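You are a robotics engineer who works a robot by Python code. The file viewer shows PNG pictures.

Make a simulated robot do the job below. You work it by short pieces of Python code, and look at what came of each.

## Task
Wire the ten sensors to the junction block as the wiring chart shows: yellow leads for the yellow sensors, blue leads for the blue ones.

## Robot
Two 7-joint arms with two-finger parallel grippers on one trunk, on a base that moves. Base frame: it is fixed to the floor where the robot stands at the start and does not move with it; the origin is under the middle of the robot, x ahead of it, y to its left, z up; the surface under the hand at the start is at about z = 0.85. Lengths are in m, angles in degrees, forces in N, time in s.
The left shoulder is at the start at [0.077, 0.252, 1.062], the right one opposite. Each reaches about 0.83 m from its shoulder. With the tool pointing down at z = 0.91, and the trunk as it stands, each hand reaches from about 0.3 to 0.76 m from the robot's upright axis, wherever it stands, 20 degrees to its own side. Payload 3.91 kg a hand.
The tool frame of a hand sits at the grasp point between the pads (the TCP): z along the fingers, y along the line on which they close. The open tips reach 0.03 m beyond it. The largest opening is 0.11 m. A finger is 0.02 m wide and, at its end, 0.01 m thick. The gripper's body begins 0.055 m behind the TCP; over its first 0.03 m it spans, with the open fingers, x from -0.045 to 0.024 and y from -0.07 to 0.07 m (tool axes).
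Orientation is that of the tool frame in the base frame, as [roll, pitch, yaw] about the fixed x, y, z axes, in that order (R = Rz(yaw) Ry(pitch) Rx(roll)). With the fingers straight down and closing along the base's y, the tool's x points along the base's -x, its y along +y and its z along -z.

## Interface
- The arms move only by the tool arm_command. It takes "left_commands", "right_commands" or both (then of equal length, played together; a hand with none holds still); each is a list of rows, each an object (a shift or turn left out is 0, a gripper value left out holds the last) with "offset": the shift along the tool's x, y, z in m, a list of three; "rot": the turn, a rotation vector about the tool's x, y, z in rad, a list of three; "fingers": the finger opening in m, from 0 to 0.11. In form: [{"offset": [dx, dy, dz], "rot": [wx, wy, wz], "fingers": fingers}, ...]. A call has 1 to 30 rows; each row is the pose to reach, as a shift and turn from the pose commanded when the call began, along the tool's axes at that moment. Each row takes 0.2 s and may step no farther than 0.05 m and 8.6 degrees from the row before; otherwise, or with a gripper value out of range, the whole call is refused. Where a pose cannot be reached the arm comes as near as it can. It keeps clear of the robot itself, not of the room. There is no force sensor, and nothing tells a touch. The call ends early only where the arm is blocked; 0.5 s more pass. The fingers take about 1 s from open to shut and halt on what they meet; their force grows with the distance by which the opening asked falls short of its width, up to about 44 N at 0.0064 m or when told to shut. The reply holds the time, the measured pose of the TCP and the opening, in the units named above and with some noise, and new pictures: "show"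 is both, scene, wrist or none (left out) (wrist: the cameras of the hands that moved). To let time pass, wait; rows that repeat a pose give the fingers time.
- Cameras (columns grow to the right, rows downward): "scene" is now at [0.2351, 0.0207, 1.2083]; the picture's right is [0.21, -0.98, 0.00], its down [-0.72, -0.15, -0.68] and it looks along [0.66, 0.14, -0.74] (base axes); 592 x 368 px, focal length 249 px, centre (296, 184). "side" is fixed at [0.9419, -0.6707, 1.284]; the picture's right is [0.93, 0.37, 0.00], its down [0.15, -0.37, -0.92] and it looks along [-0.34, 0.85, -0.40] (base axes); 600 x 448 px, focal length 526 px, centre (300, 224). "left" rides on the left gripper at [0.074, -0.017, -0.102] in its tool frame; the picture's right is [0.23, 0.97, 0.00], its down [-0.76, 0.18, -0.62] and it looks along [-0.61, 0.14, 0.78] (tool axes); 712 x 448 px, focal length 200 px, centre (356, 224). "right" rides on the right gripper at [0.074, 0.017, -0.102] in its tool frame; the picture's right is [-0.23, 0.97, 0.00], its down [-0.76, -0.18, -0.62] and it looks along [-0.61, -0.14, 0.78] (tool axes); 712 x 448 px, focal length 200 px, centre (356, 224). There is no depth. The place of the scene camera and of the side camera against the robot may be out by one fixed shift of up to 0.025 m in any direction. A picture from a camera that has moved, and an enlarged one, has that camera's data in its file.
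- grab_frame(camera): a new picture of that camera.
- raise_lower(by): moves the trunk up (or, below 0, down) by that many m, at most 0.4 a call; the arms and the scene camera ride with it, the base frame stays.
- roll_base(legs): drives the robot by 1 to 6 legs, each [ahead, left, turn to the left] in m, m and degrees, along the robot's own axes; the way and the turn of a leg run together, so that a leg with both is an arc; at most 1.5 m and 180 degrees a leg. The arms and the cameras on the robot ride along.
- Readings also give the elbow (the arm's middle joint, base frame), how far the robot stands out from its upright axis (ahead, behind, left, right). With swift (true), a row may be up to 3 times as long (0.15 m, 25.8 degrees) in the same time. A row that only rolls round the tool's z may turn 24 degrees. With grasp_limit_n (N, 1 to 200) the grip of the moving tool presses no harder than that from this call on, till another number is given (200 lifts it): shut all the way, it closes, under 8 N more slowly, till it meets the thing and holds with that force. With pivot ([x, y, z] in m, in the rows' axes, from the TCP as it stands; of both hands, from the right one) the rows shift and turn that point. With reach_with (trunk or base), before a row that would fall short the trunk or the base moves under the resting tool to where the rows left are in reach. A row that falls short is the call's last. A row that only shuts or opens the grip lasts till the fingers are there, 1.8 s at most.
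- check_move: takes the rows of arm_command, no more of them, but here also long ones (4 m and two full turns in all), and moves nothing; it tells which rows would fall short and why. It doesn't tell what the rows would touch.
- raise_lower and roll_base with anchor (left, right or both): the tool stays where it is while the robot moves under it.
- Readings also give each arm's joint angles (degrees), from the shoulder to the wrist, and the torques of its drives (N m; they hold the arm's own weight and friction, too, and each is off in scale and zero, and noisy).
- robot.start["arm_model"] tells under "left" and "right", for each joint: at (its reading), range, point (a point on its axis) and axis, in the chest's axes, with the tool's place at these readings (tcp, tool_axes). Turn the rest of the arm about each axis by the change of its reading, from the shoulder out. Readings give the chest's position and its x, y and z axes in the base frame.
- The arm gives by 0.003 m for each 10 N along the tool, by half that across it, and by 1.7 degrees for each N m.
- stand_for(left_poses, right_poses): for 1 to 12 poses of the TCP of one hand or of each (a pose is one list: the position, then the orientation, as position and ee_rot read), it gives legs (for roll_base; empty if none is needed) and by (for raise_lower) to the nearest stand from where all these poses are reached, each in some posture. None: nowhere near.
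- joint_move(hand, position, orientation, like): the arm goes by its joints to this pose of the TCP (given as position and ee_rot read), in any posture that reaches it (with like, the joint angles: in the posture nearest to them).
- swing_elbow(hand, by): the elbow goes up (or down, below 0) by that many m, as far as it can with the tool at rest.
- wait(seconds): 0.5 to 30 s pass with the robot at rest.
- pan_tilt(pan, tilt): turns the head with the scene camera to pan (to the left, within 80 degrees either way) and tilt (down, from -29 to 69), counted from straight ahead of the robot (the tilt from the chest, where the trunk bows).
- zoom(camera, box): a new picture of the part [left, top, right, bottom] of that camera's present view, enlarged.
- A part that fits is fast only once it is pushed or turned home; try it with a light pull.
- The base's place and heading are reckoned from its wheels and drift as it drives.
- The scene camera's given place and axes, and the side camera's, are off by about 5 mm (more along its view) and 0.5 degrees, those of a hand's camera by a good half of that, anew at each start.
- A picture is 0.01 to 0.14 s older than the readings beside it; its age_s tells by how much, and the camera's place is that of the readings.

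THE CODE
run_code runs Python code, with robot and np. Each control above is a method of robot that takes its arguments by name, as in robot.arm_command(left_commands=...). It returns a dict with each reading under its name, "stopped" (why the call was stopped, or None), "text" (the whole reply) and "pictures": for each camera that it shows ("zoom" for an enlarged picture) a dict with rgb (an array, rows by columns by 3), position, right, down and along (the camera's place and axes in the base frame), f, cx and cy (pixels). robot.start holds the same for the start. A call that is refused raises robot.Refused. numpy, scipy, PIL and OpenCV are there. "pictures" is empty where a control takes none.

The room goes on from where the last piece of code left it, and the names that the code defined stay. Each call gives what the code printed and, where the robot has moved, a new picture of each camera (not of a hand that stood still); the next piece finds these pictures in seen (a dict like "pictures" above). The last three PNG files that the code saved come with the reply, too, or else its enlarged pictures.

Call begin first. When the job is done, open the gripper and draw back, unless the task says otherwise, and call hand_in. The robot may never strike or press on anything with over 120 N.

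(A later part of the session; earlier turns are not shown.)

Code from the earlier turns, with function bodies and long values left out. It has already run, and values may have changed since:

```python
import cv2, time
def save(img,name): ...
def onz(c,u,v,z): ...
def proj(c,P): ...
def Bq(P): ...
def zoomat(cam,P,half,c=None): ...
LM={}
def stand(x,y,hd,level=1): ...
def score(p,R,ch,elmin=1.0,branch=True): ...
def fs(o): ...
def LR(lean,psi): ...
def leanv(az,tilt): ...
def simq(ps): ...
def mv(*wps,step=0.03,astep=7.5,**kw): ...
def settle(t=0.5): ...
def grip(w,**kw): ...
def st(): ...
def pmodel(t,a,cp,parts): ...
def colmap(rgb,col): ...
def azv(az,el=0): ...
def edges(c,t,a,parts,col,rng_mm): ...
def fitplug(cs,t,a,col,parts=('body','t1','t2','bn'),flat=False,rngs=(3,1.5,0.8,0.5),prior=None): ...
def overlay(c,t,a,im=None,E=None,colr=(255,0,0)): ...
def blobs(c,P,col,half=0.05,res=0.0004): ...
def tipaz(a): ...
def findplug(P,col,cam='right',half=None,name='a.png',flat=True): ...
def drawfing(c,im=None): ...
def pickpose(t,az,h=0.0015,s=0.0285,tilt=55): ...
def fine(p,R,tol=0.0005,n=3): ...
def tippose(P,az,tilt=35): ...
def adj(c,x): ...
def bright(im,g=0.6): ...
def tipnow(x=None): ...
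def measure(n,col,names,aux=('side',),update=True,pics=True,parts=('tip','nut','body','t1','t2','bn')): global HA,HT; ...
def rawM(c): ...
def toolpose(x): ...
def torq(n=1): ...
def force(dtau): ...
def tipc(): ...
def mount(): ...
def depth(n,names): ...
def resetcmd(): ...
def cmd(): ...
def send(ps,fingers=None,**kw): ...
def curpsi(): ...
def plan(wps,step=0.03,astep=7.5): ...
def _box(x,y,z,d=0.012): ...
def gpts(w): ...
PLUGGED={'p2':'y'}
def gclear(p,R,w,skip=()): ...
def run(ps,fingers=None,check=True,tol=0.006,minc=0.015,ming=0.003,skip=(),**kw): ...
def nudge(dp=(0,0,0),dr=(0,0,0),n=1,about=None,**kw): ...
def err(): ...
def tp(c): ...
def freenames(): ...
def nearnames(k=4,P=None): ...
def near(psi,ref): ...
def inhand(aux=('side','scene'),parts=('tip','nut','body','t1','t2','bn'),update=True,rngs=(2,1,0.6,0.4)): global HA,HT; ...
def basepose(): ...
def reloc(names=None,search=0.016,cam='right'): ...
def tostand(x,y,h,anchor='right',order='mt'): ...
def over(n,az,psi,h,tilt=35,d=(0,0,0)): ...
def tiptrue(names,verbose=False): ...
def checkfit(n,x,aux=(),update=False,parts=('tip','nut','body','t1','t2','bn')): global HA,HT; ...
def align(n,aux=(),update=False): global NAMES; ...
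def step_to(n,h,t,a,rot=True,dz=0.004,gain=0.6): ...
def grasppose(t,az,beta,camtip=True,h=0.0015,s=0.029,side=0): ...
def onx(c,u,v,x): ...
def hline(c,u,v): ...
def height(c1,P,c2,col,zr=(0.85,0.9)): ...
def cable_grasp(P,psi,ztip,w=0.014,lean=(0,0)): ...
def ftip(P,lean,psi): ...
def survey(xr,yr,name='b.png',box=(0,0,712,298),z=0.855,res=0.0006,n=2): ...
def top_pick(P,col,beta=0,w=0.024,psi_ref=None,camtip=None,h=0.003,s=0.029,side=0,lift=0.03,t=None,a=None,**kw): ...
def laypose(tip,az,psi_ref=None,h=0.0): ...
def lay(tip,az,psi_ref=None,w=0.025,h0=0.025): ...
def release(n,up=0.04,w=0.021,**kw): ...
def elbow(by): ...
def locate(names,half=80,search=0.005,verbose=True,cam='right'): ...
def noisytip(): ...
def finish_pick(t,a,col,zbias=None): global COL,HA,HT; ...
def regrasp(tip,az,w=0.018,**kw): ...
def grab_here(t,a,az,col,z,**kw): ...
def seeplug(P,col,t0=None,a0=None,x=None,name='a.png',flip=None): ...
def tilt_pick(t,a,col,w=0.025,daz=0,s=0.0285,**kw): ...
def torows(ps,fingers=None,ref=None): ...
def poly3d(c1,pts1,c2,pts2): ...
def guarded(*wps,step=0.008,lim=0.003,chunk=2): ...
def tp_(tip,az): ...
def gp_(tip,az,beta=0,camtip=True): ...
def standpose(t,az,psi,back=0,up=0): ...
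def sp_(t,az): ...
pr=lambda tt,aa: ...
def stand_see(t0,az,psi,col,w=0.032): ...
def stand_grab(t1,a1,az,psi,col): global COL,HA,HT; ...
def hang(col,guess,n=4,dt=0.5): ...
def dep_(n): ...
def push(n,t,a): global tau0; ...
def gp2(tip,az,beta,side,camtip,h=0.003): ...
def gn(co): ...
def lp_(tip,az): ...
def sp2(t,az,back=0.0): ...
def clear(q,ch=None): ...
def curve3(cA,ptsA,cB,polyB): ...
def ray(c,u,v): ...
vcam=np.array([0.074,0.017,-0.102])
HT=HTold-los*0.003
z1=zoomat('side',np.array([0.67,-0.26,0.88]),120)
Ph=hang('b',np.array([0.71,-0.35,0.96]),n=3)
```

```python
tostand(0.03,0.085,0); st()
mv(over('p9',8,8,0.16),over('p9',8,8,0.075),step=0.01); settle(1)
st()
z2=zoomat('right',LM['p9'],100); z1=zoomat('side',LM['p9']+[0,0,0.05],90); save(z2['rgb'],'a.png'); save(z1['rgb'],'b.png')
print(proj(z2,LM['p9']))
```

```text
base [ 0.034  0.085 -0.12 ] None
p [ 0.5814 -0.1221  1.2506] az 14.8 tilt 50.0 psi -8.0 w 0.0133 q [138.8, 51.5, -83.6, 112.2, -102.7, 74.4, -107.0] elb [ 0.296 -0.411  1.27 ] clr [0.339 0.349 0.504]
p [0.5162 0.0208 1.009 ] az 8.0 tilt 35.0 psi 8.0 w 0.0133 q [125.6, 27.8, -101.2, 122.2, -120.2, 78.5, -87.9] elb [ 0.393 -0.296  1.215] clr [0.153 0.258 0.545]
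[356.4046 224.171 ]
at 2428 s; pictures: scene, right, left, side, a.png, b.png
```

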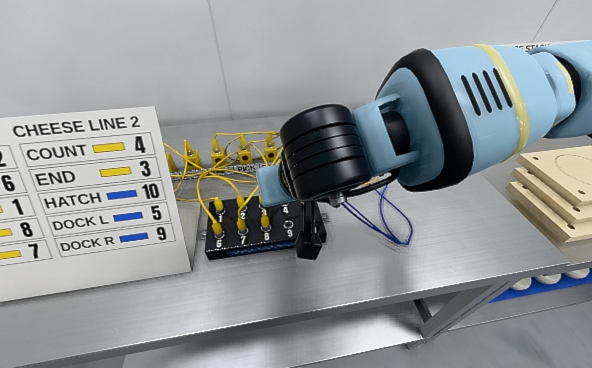

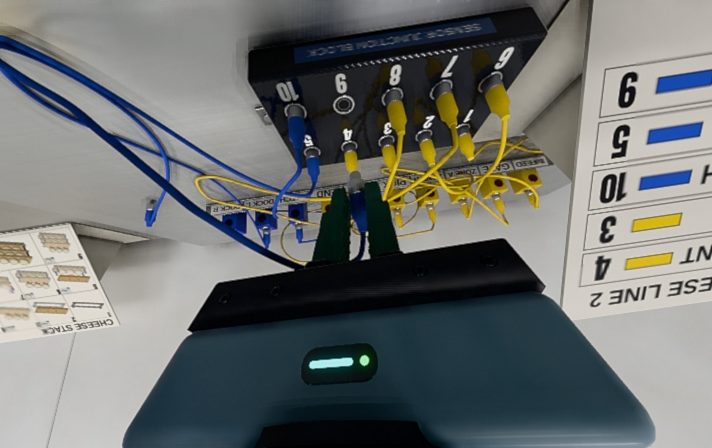

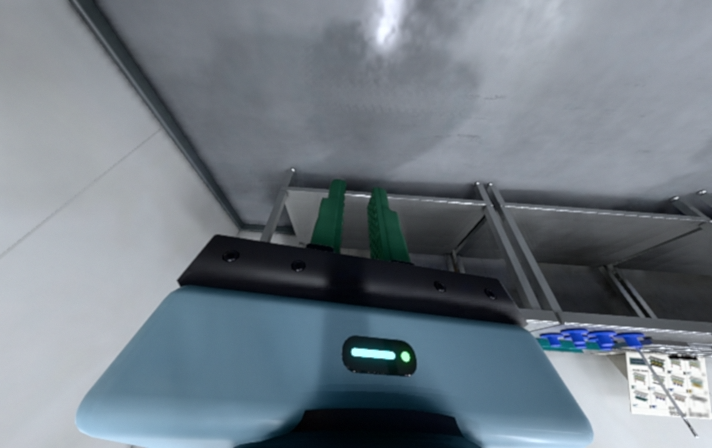

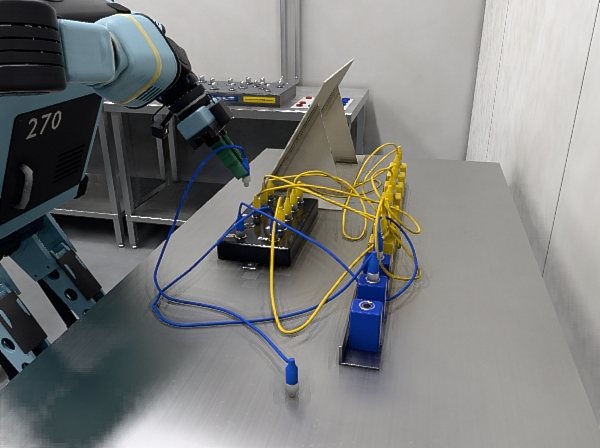

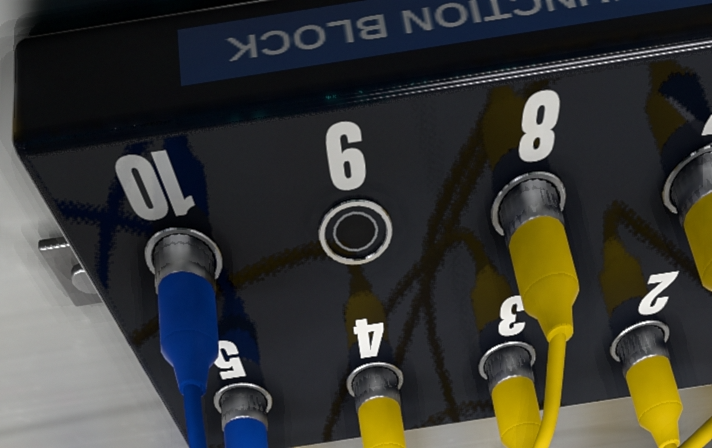

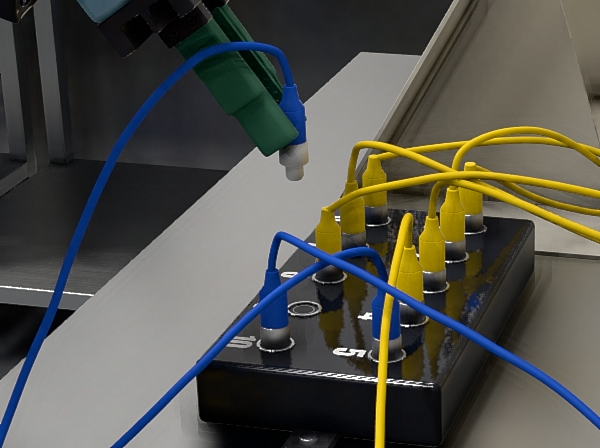

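```python
mv(over('p9',8,8,0.018),step=0.008); settle(0.7)
t,a=align('p9',aux=('side',),update=False); print(t,a,NAMES); st()
```

```text
locate ['p9'] shift mm [-0.85  1.51 -0.39] deg [0.01 0.01 0.01] res 0.0
 fit 119 82 0.155 change mm [ 0.21 -0.14  0.06] tip-socket [-1.63  0.46 17.59] lean [-0.4 -0.2]
 at [-1.82  0.2   8.49] [ 0.2 -0.1] ['p9']
 at [-1.16 -0.05  3.96] [ 0.2 -0.2] ['p9']
 fit 99 67 0.142 change mm [ 1.09 -0.18 -0.14] tip-socket [-0.07 -0.23  3.82] lean [-0.8  0.2]
[0.5335 0.0249 0.8891] [ 0.0031 -0.0027  1.    ] ['p9', 'DOCKR']
p [0.5171 0.0214 0.9378] az 7.2 tilt 34.9 psi 8.2 w 0.0133 q [118.1, 26.3, -106.6, 120.4, -130.6, 76.1, -84.7] elb [ 0.404 -0.289  1.175] clr [0.137 0.187 0.543]
at 2434 s; pictures: scene, right, side, m.png
```

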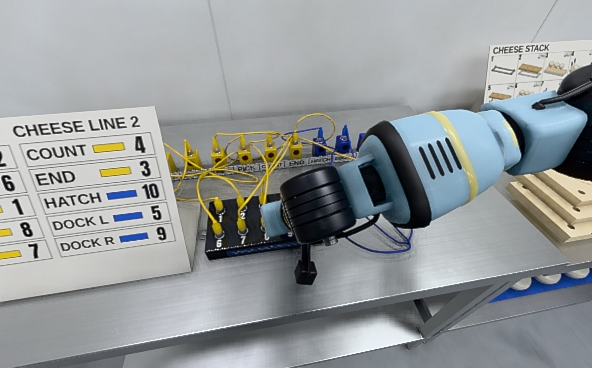

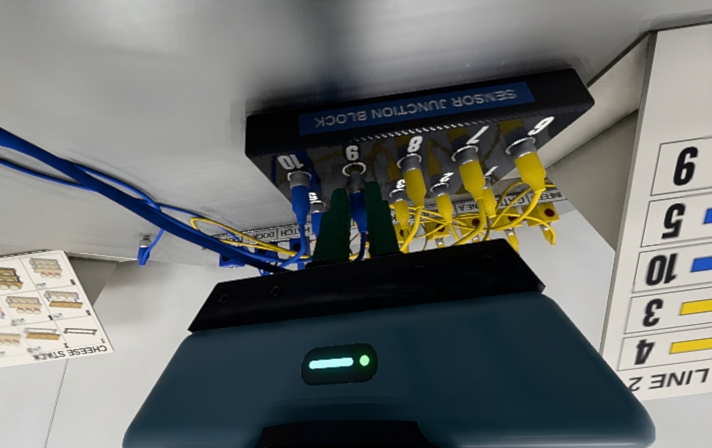

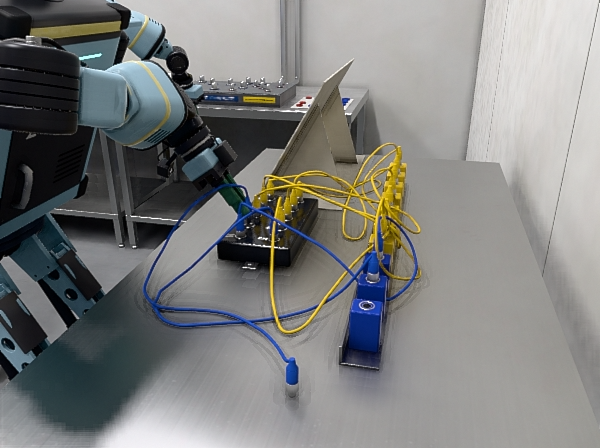

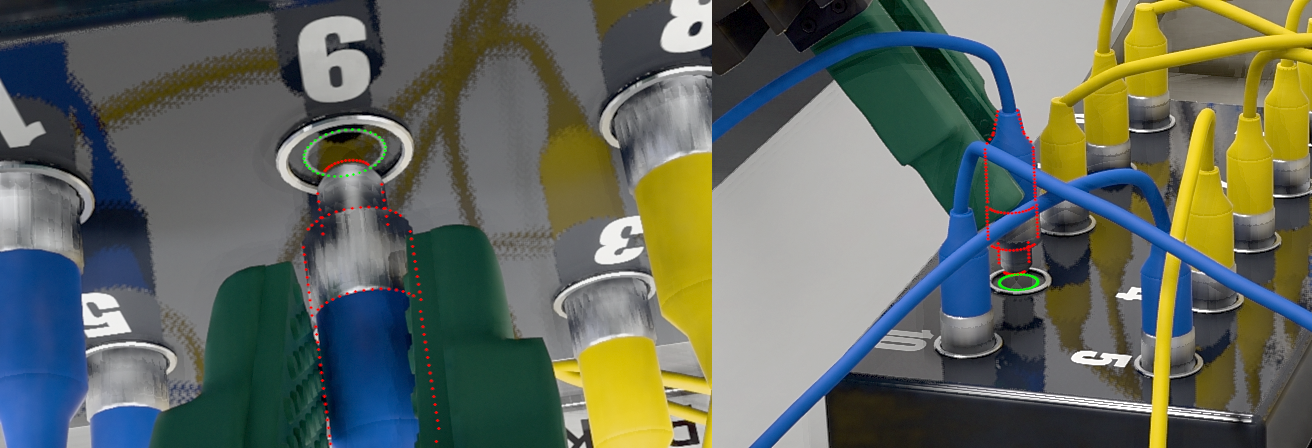

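```python
NAMES=['p9']
push('p9',t,a); st()
```

```text
enter [ 1.56 -0.01 -3.71] F [-1.6 -0.8  7.6] 0
 cmd -11.2 [ 0.87  0.4  -5.98] F [-1.3 -1.7 10.8] 0
 cmd -15.4 [ 0.66 -0.08 -9.77] F [-1.2 -1.7 11.6] 0
 cmd -19.6 [  0.41  -0.5  -10.42] F [-1.3 -3.  19.4] 0
 pull [ 0.02 -0.07 -9.74] F [-1.7  1.4 -5.1]
 end [ 0.38 -0.2  -9.86]
p [0.5168 0.0222 0.9235] az 7.2 tilt 34.9 psi 8.2 w 0.0133 q [116.5, 25.9, -107.4, 119.6, -132.6, 75.8, -84.4] elb [ 0.404 -0.292  1.163] clr [0.134 0.176 0.544]
at 2445 s; pictures: scene, right, side, m.png
```

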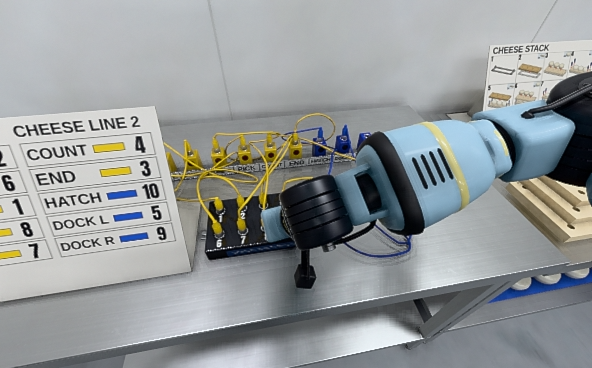

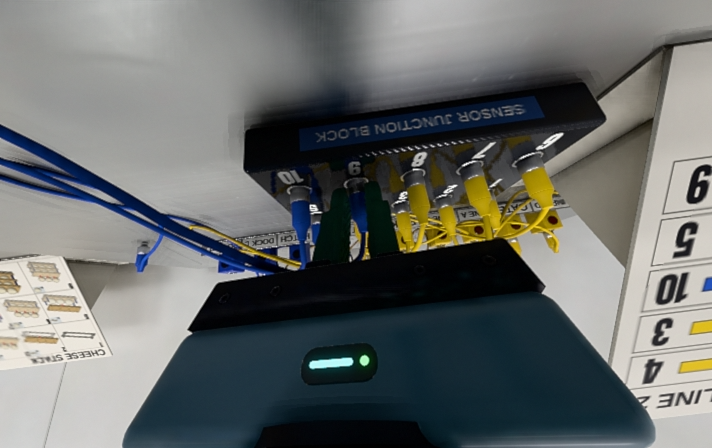

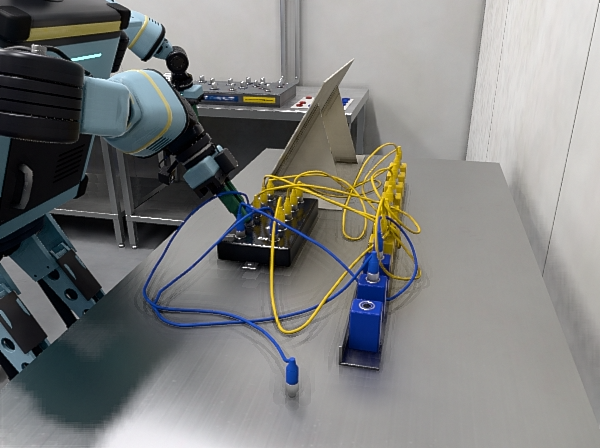

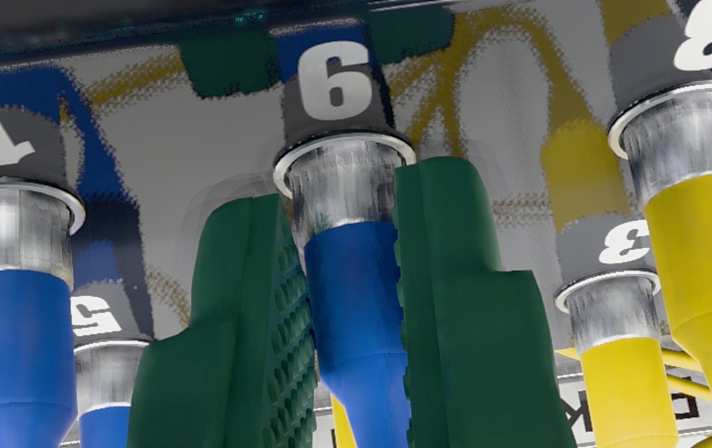

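```python
release('p9',up=0.09); st()
z=zoomat('side',np.array([0.71,-0.343,0.88]),70); save(z['rgb'],'a.png')
```

```text
p [0.4915 0.0195 1.0505] az 7.2 tilt 34.9 psi 8.2 w 0.0214 q [129.6, 28.6, -96.5, 126.1, -113.7, 83.5, -87.8] elb [ 0.387 -0.302  1.242] clr [0.181 0.297 0.569]
at 2448 s; pictures: scene, right, side, a.png
```

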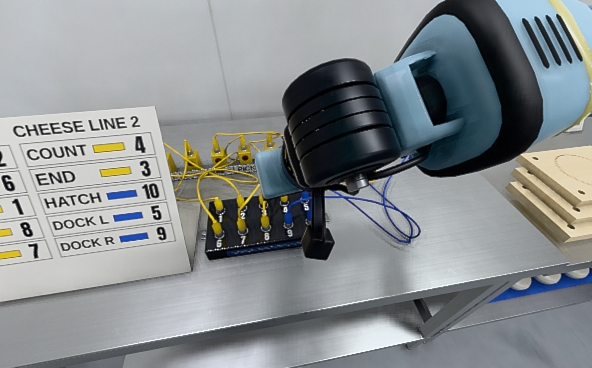

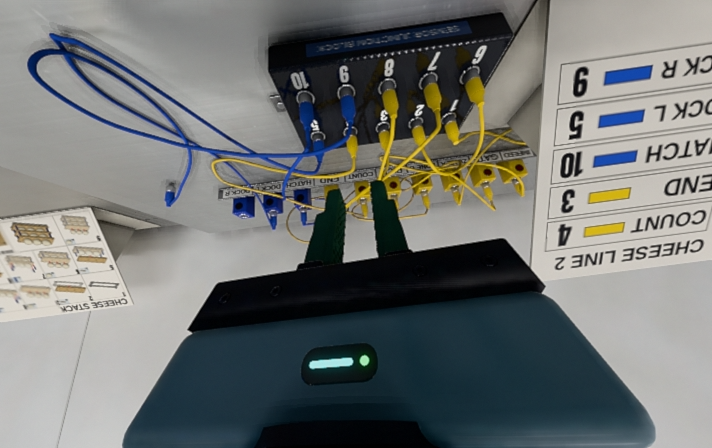

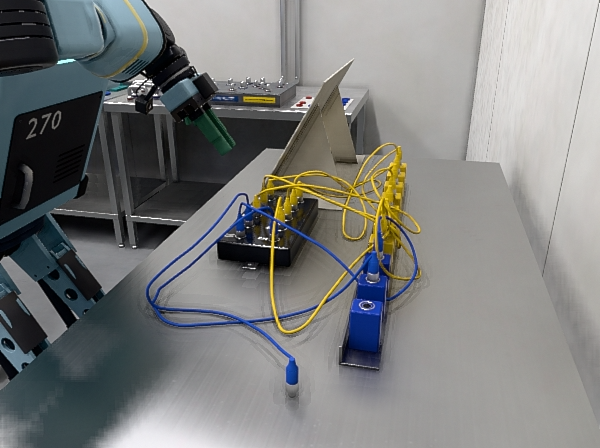

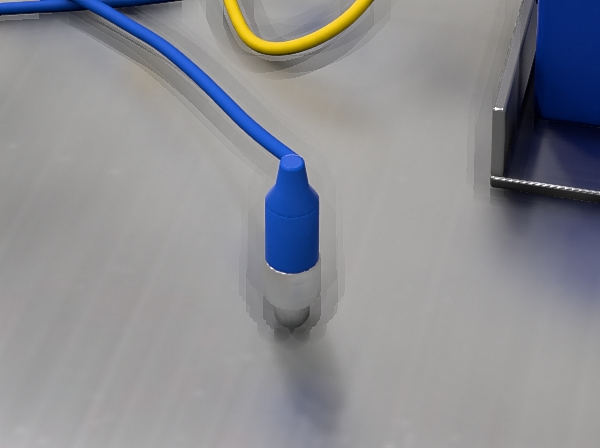

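```python
ts=onz(z,292,162,0.903); print(ts); ts[2]=0.849
mv(([0.56,-0.12,1.15],leanv(20,25),5),([0.64,-0.27,1.14],leanv(30,15),-10),step=0.03)
tostand(0.16,-0.02,0); st()
mv(([0.68,-0.36,1.12],leanv(80,15),-255),step=0.03,astep=7.5); st()
az=100
t1,a1=stand_see(ts,az,az-360,'b'); st()
```

```text
[ 0.7088 -0.3469  0.903 ]
base [ 0.157 -0.022 -0.32 ] None
p [ 0.6361 -0.2697  1.1378] az 30.6 tilt 15.0 psi -10.1 w 0.0214 q [131.3, 55.3, -82.3, 110.9, -79.8, 93.0, -112.5] elb [ 0.416 -0.524  1.227] clr [0.431 0.308 0.398]
p [ 0.6793 -0.3591  1.1212] az 80.0 tilt 15.0 psi -255.0 w 0.0214 q [129.4, 58.3, -86.7, 89.3, -70.9, 95.8, 109.5] elb [ 0.405 -0.541  1.213] clr [0.548 0.295 0.324]
 centroid [ 0.7053 -0.3393  0.8808] [0.001, 0.001]
 standing [ 0.7062 -0.3405  0.8492] [0.0053 0.0012 1.    ] 68 61 0.04
p [ 0.7212 -0.4053  0.9039] az 100.0 tilt 35.0 psi -260.0 w 0.0322 q [101.4, 52.3, -86.0, 59.0, -58.4, 84.1, 81.8] elb [ 0.436 -0.517  1.112] clr [0.549 0.155 0.27 ]
at 2469 s; pictures: scene, right, left, side, a.png
```

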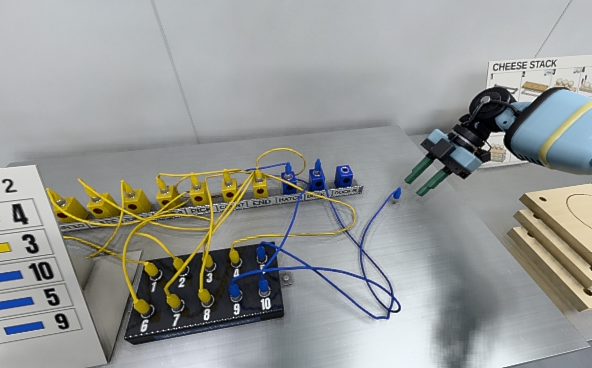

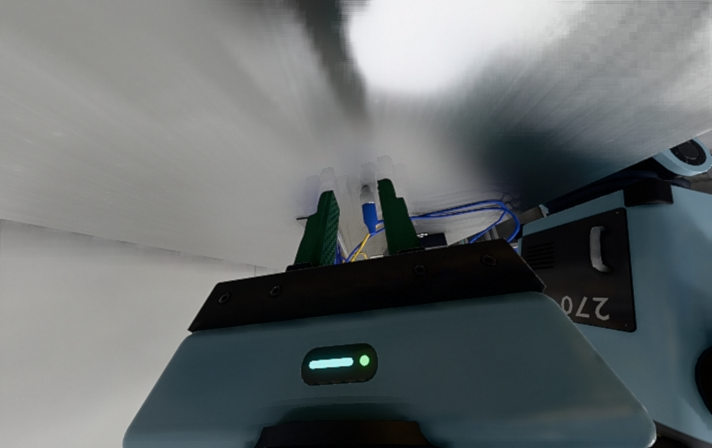

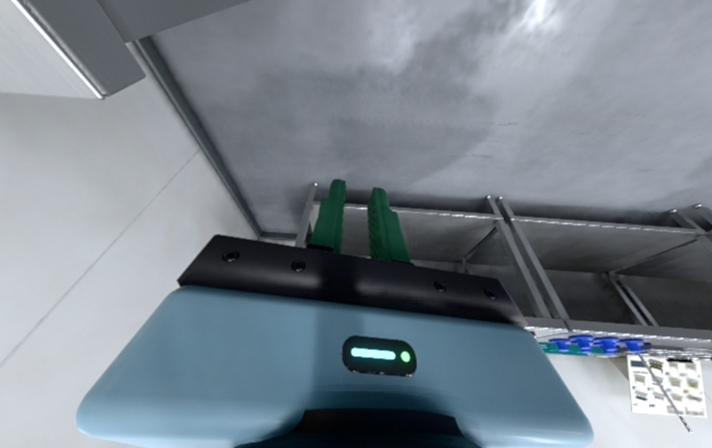

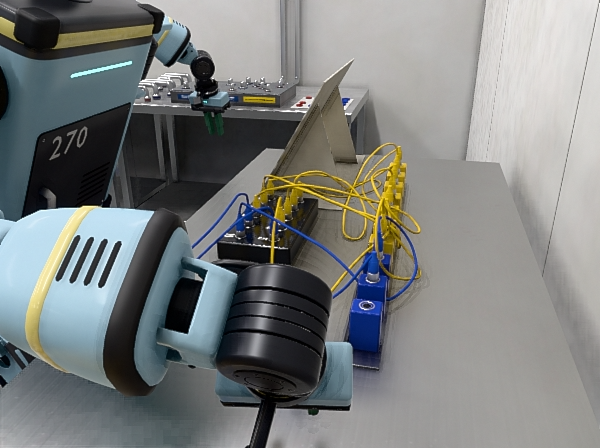

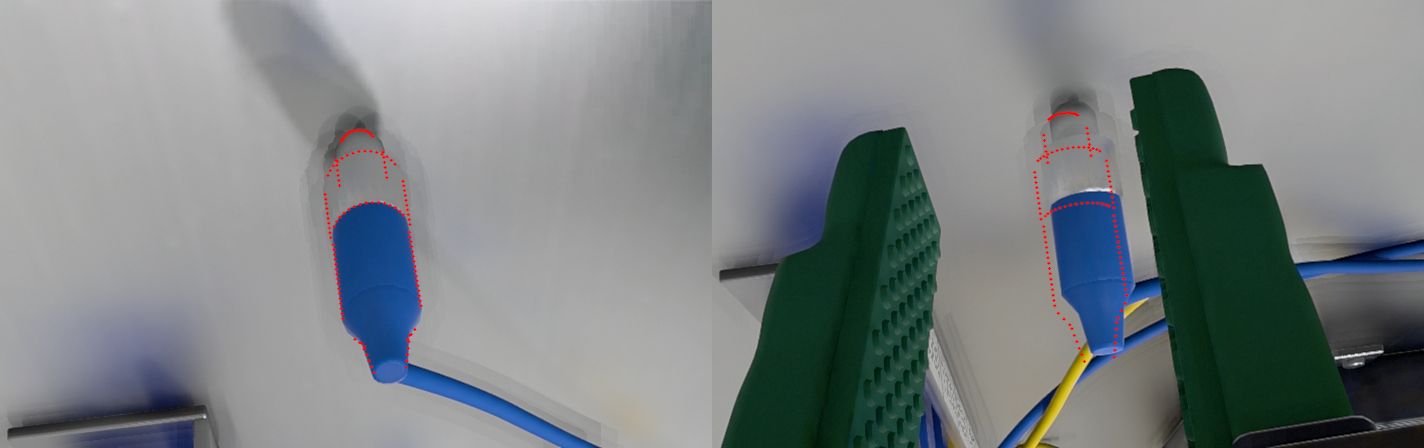

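```python
pr=lambda tt,aa:np.r_[(tt[2]-0.849)/1e-3*2,aa[:2]/0.02*0.5]; outs=[]
for i in range(4):
    settle(0.5); zb=zoomat('right',t1+[0,0,0.025],70); best=None
    for d in ([0,0,0],[-0.002,-0.002,0],[-0.002,0,0],[0,-0.003,0]):
        o=fitplug([zb],t1+d,np.array([0,0,1.]),'b',rngs=(3,1.5,0.8,0.5),prior=pr)
        if best is None or o[2]['inl']>best[2]['inl']: best=o
    print(best[0],best[1],best[2]['n'],best[2]['inl'],(tp(zb)[0]-cmd()[0])*1000); outs.append(best[0])
save(overlay(zb,best[0],best[1]),'a.png'); print(np.mean(outs,0))
```

```text
[ 0.705  -0.3453  0.849 ] [0.0022 0.     1.    ] 60 55 [0.5368 0.2771 1.6565]
[ 0.705  -0.3452  0.849 ] [ 0.0021 -0.0003  1.    ] 60 55 [0.5499 0.278  1.6581]
[ 0.705  -0.3452  0.849 ] [ 0.0028 -0.0002  1.    ] 60 55 [0.5469 0.2781 1.6585]
[ 0.705  -0.3452  0.849 ] [ 0.0021 -0.0002  1.    ] 60 55 [0.5347 0.2781 1.6595]
[ 0.705  -0.3452  0.849 ]
at 2471 s; pictures: scene, side, a.png
```

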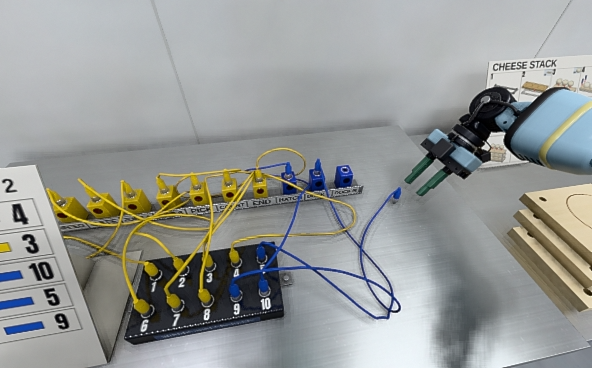

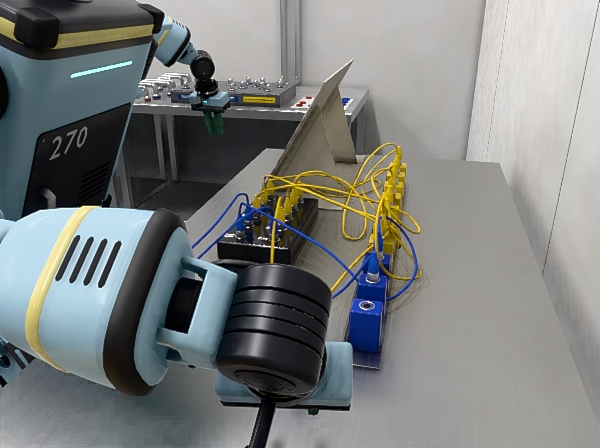

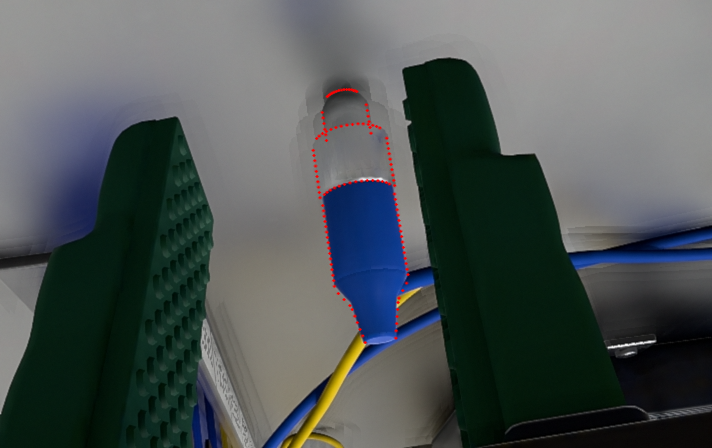

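```python
t1=np.array([0.7055,-0.342,0.849]); a1=np.array([0,0,1.])
stand_grab(t1,a1,az,az-360,'b'); st()
```

```text
near [ 0.7056 -0.342   0.8488] [ 0.0037 -0.0023  1.    ] 62 55 0.055
 width 0.0131 HT [10.378   0.2458 49.9574] [-0.5738 -0.0005 -0.819 ] 43 38 0.064
p [ 0.7093 -0.3622  0.9363] az 100.0 tilt 35.0 psi -260.0 w 0.0131 q [105.4, 55.1, -87.6, 71.8, -58.2, 80.7, 91.8] elb [ 0.428 -0.526  1.129] clr [0.549 0.184 0.282]
at 2477 s; pictures: scene, right, side, a.png
```

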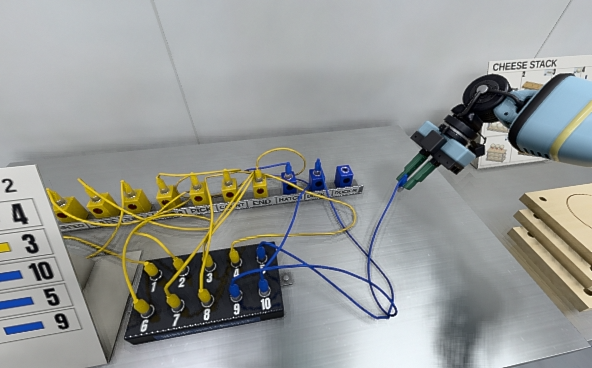

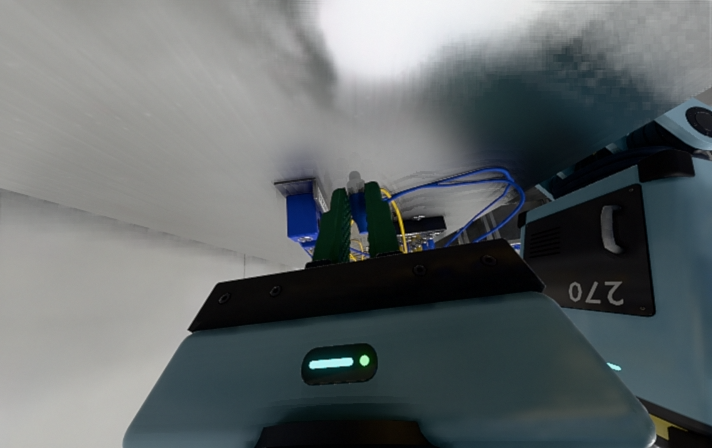

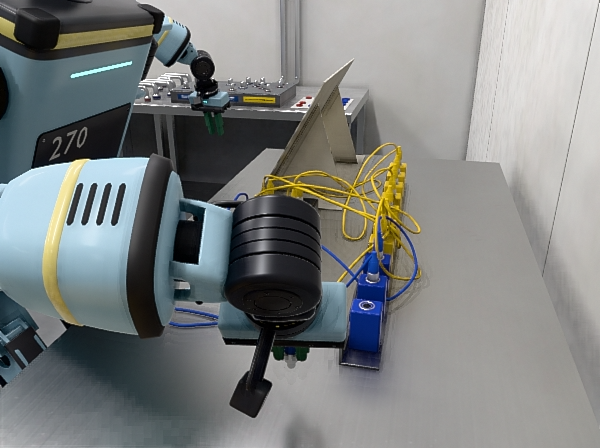

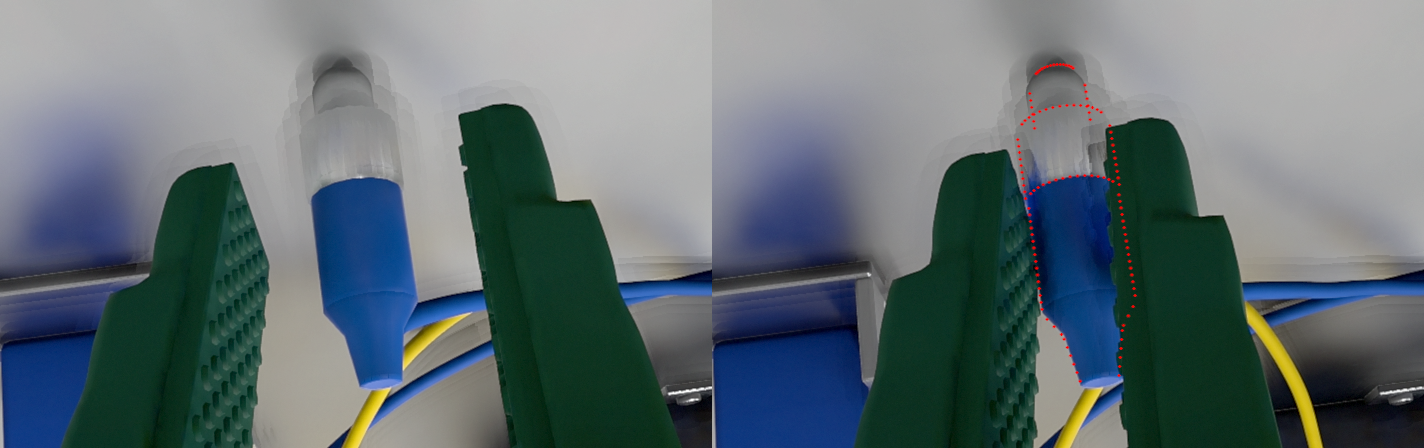

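```python
mv(([0.715,-0.355,1.02],leanv(98,35),-262),over('DOCKR',90,-270,0.07,d=(0,-0.02,0)),over('DOCKR',90,-270,0.04),step=0.012); settle(1); st()
P=LM['DOCKR']
z2=zoomat('right',P,90); z3=zoomat('scene',P+[0,0,0.03],50); save(bright(z2['rgb'],0.8),'a.png'); save(bright(z3['rgb'],0.8),'b.png')
print(proj(z2,P),proj(z3,P))
```

```text
p [ 0.7771 -0.2543  0.9992] az 90.0 tilt 35.0 psi -270.0 w 0.0131 q [112.6, 40.6, -87.5, 65.9, -59.4, 76.6, 111.0] elb [ 0.488 -0.465  1.153] clr [0.478 0.234 0.229]
[357.264  224.5114] [282.3825 240.3807]
at 2484 s; pictures: scene, right, side, a.png, b.png
```

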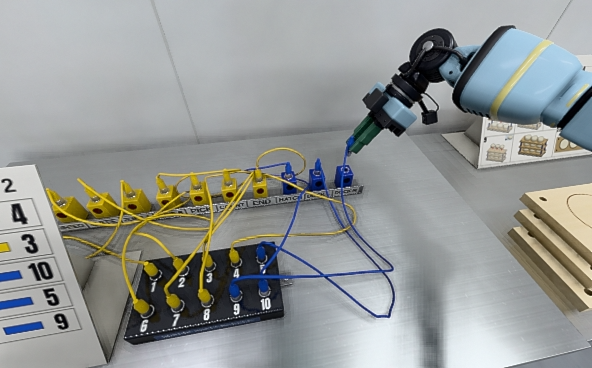

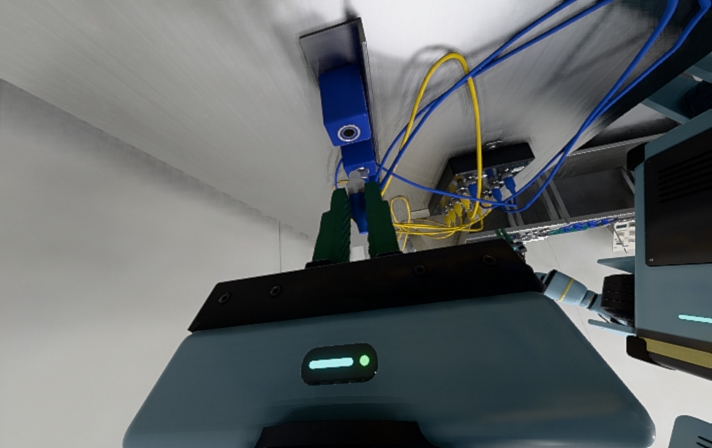

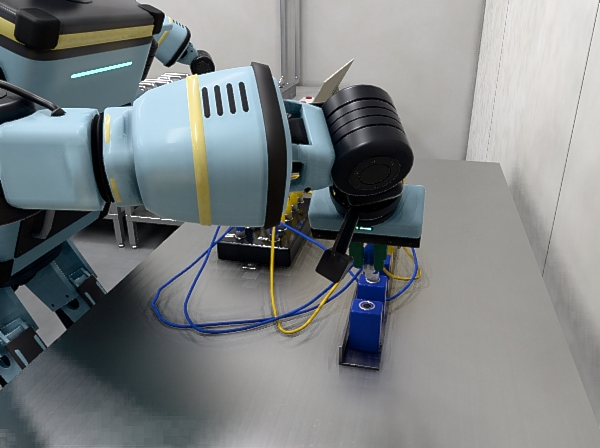

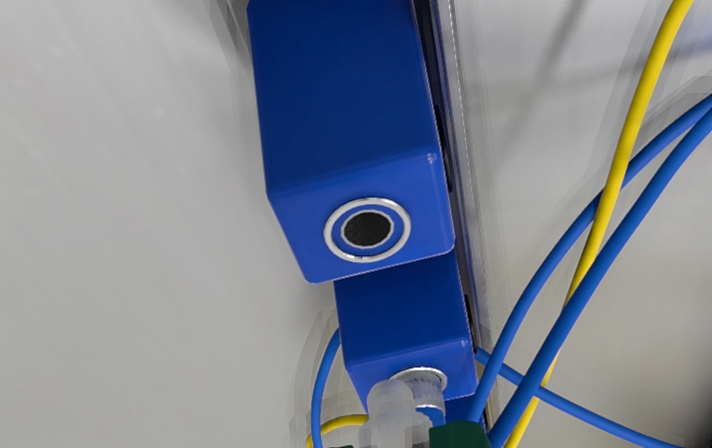

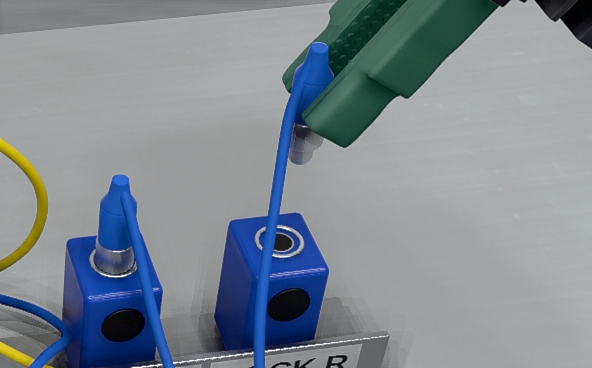

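```python
mv(over('DOCKR',90,-270,0.018),step=0.008); settle(0.7)
t,a=align('DOCKR',aux=('scene',),update=False); print(t,a,NAMES); st()
zs=zoomat('scene',P+[0,0,0.02],49); im=overlay(zs,t,a); th=np.linspace(0,2*np.pi,40)
for nme in ('DOCKR','DOCKL'):
  for u,v in proj(zs,LM[nme]+np.c_[np.cos(th),np.sin(th),0*th]*0.0104): cv2.circle(im,(int((u-.5)*16),int((v-.5)*16)),8,(0,255,0),-1,cv2.LINE_AA,4)
save(cv2.resize(np.hstack([bright(zs['rgb'],0.7)[80:300,200:400],bright(im,0.7)[80:300,200:400]]),None,fx=3.5,fy=3.5,interpolation=cv2.INTER_CUBIC),'a.png')
```

```text
locate ['DOCKR'] shift mm [ 1.17 -1.    0.07] deg [-0.01 -0.   -0.01] res 0.2
 fit 111 66 0.178 change mm [ 0.85  0.9  -0.14] tip-socket [ 1.94  0.05 18.33] lean [-1.2 -0.7]
 at [ 1.29 -0.02  9.87] [0.2 0.1] ['DOCKR']
 at [-0.26  0.91  3.52] [0.1 0. ] ['DOCKR']
 fit 122 71 0.176 change mm [ 0.67 -0.26  0.03] tip-socket [0.41 0.65 3.55] lean [-0.9  0.4]
[ 0.7766 -0.2341  0.9151] [0.0015 0.0007 1.    ] ['DOCKR']
p [ 0.7755 -0.2549  0.9624] az 89.9 tilt 35.1 psi -270.0 w 0.0131 q [109.0, 40.4, -87.8, 65.5, -60.3, 73.6, 109.0] elb [ 0.486 -0.466  1.137] clr [0.482 0.205 0.229]
at 2488 s; pictures: scene, right, side, m.png, a.png
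```

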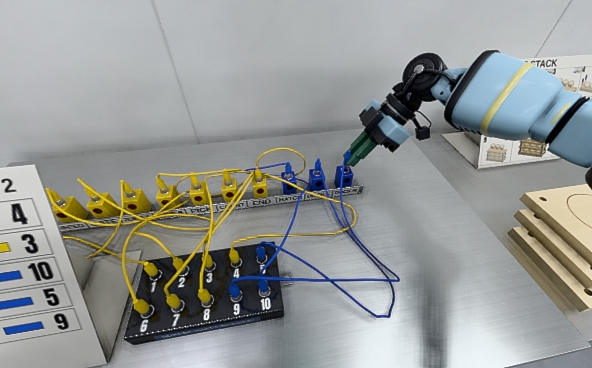

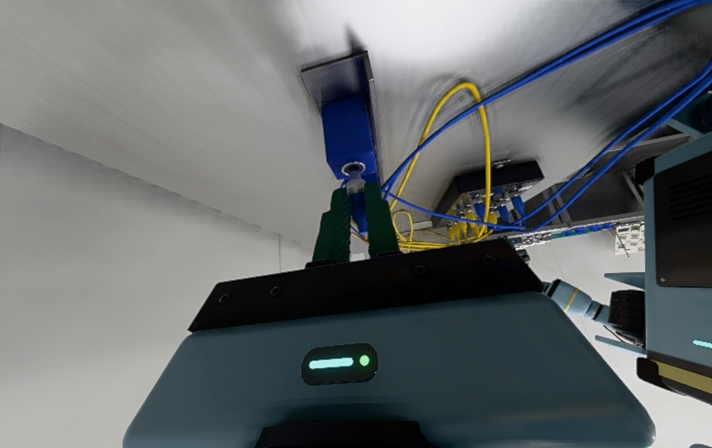

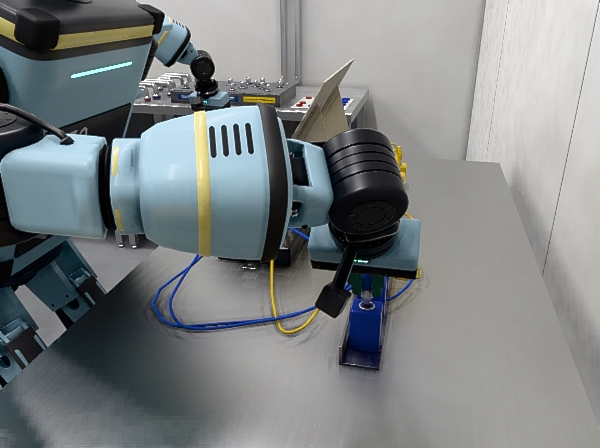

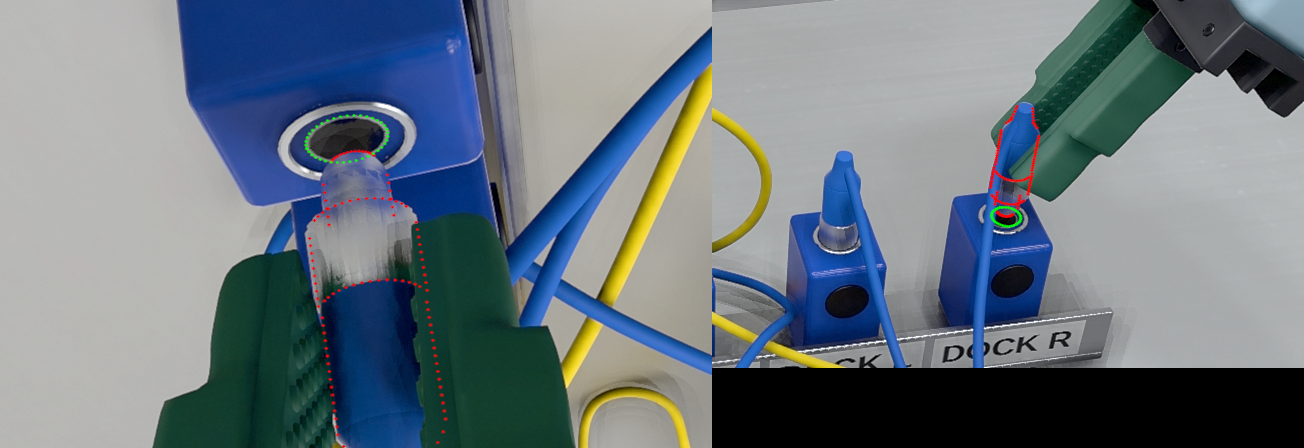

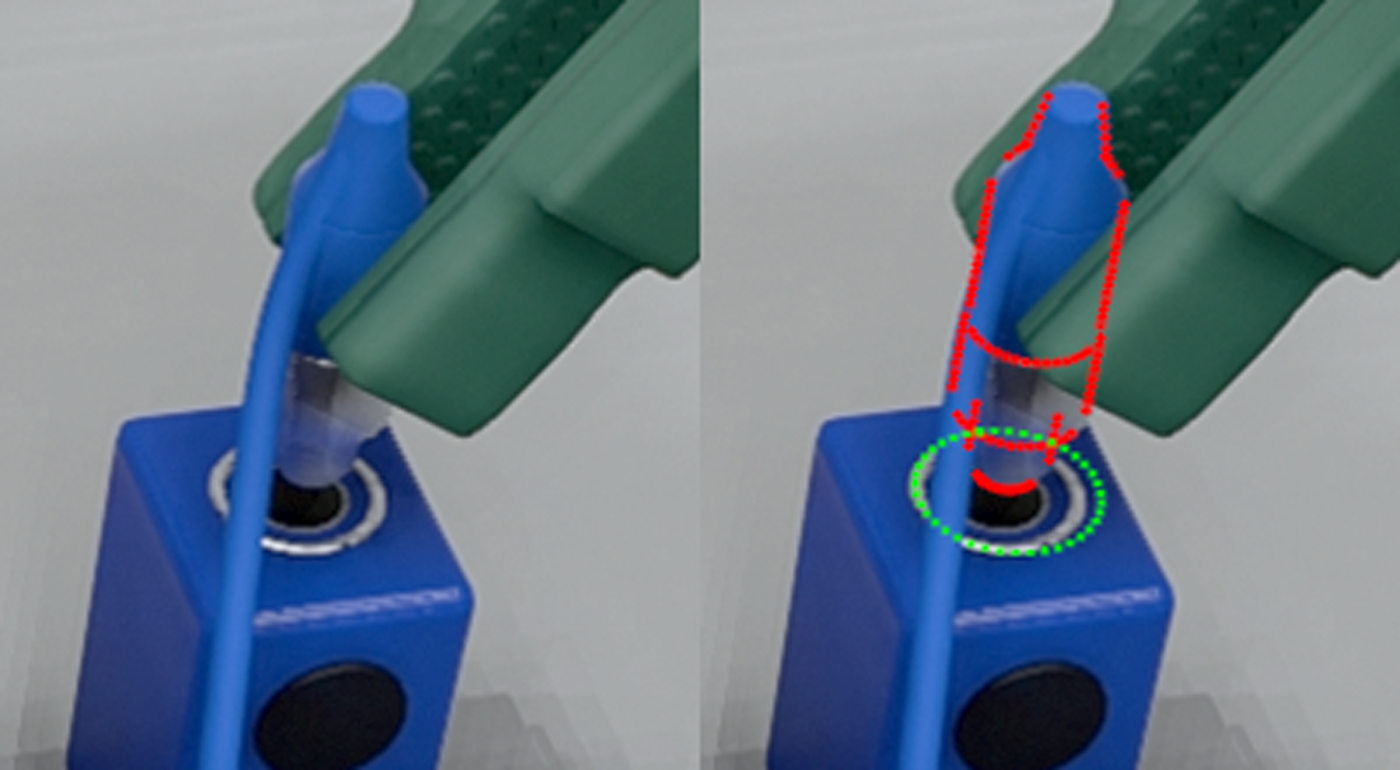

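```python
los=(HT-vcam)/np.linalg.norm(HT-vcam); HT=HT-los*0.0016
t,a,x,got=tiptrue(['DOCKR'],True); print((t-P)*1000,got)
NAMES=['DOCKR']
push('DOCKR',t,a); st()
```

```text
locate ['DOCKR'] shift mm [ 1.01 -1.42 -0.05] deg [-0.01 -0.   -0.01] res 0.2
[-0.4113 -0.4229  4.3631] ['DOCKR']
 enter [-0.92  0.96 -3.32] F [1.1 2.5 5.9] 0
 cmd -11.2 [-0.49  0.36 -5.43] F [-1.5  1.9 11.2] 0
 cmd -15.4 [-0.2   0.65 -8.96] F [-1.2  2.2 11. ] 0
 cmd -19.6 [-0.58  0.93 -9.42] F [-3.4 -0.4 17.8] 0
 pull [-0.73  0.76 -9.44] F [ 2.3  3.5 -1.8]
 end [-0.19  1.26 -9.04]
p [ 0.7772 -0.2524  0.9493] az 89.9 tilt 35.1 psi -270.0 w 0.0131 q [107.4, 39.9, -87.5, 64.4, -60.4, 72.9, 107.6] elb [ 0.489 -0.462  1.128] clr [0.483 0.191 0.229]
at 2499 s; pictures: scene, right, side, m.png
```

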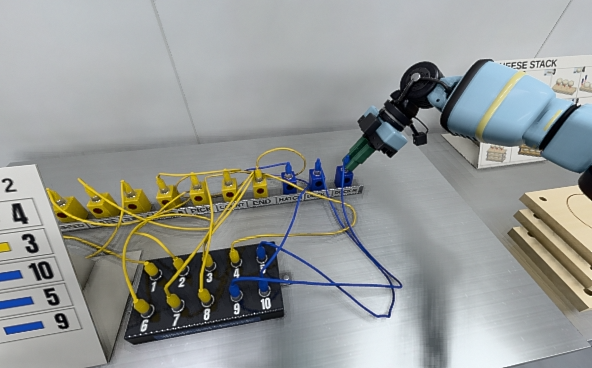

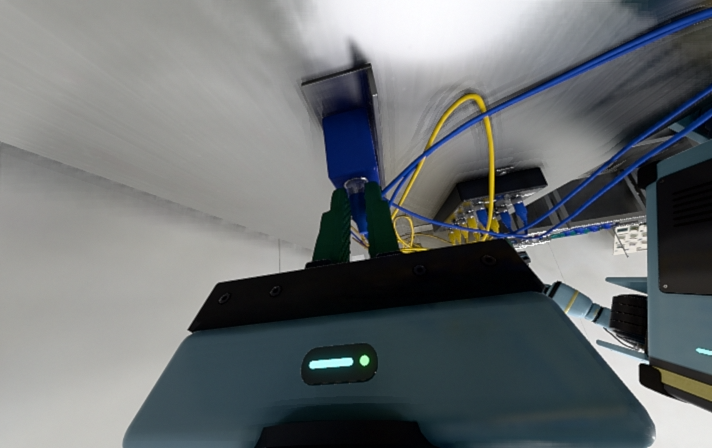

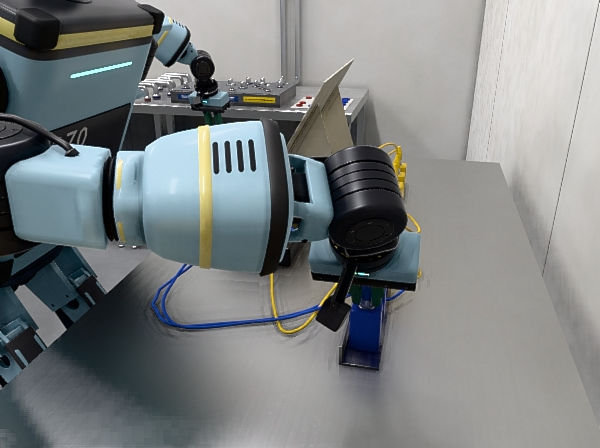

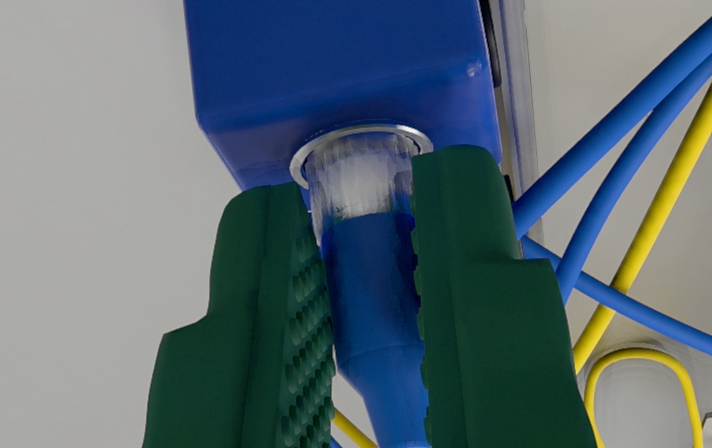

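```python
release('DOCKR',up=0.07); st()
mv(([0.70,-0.28,1.16],leanv(40,15),-260),([0.66,-0.22,1.18],leanv(10,15),0),step=0.03); settle(); st()
print(sorted(PLUGGED), len(PLUGGED)); print({k:v.round(4).tolist() for k,v in LM.items()})
```

```text
p [ 0.7766 -0.2791  1.0553] az 89.9 tilt 35.1 psi -270.0 w 0.0213 q [116.7, 42.2, -84.7, 64.2, -58.9, 83.0, 111.8] elb [ 0.48  -0.473  1.173] clr [0.499 0.253 0.231]
p [ 0.6597 -0.2201  1.181 ] az 10.0 tilt 15.0 psi -0.0 w 0.0213 q [129.5, 41.8, -73.9, 102.5, -84.8, 103.3, -118.4] elb [ 0.468 -0.476  1.239] clr [0.385 0.319 0.386]
['COUNT', 'DOCKL', 'DOCKR', 'END', 'GATE', 'HATCH', 'INFEED', 'PICK', 'ZONEA', 'ZONEB', 'p1', 'p10', 'p2', 'p3', 'p4', 'p5', 'p6', 'p7', 'p8', 'p9'] 20
{'p1': [0.5946, 0.163, 0.8851], 'p6': [0.5346, 0.163, 0.8851], 'p2': [0.5946, 0.117, 0.8851], 'p7': [0.5346, 0.117, 0.8851], 'p3': [0.5947, 0.071, 0.8851], 'p8': [0.5347, 0.071, 0.8851], 'p4': [0.5947, 0.025, 0.8851], 'p9': [0.5347, 0.025, 0.8851], 'p5': [0.5947, -0.021, 0.8851], 'p10': [0.5347, -0.021, 0.8851], 'INFEED': [0.7763, 0.377, 0.9113], 'GATE': [0.7764, 0.309, 0.9113], 'ZONEA': [0.7764, 0.241, 0.9114], 'ZONEB': [0.7765, 0.173, 0.9114], 'PICK': [0.7765, 0.105, 0.9114], 'COUNT': [0.7766, 0.037, 0.9114], 'END': [0.7767, -0.031, 0.9115], 'HATCH': [0.7767, -0.099, 0.9115], 'DOCKL': [0.7768, -0.167, 0.9115], 'DOCKR': [0.7768, -0.235, 0.9116]}
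at 2513 s; pictures: scene, right, side
```

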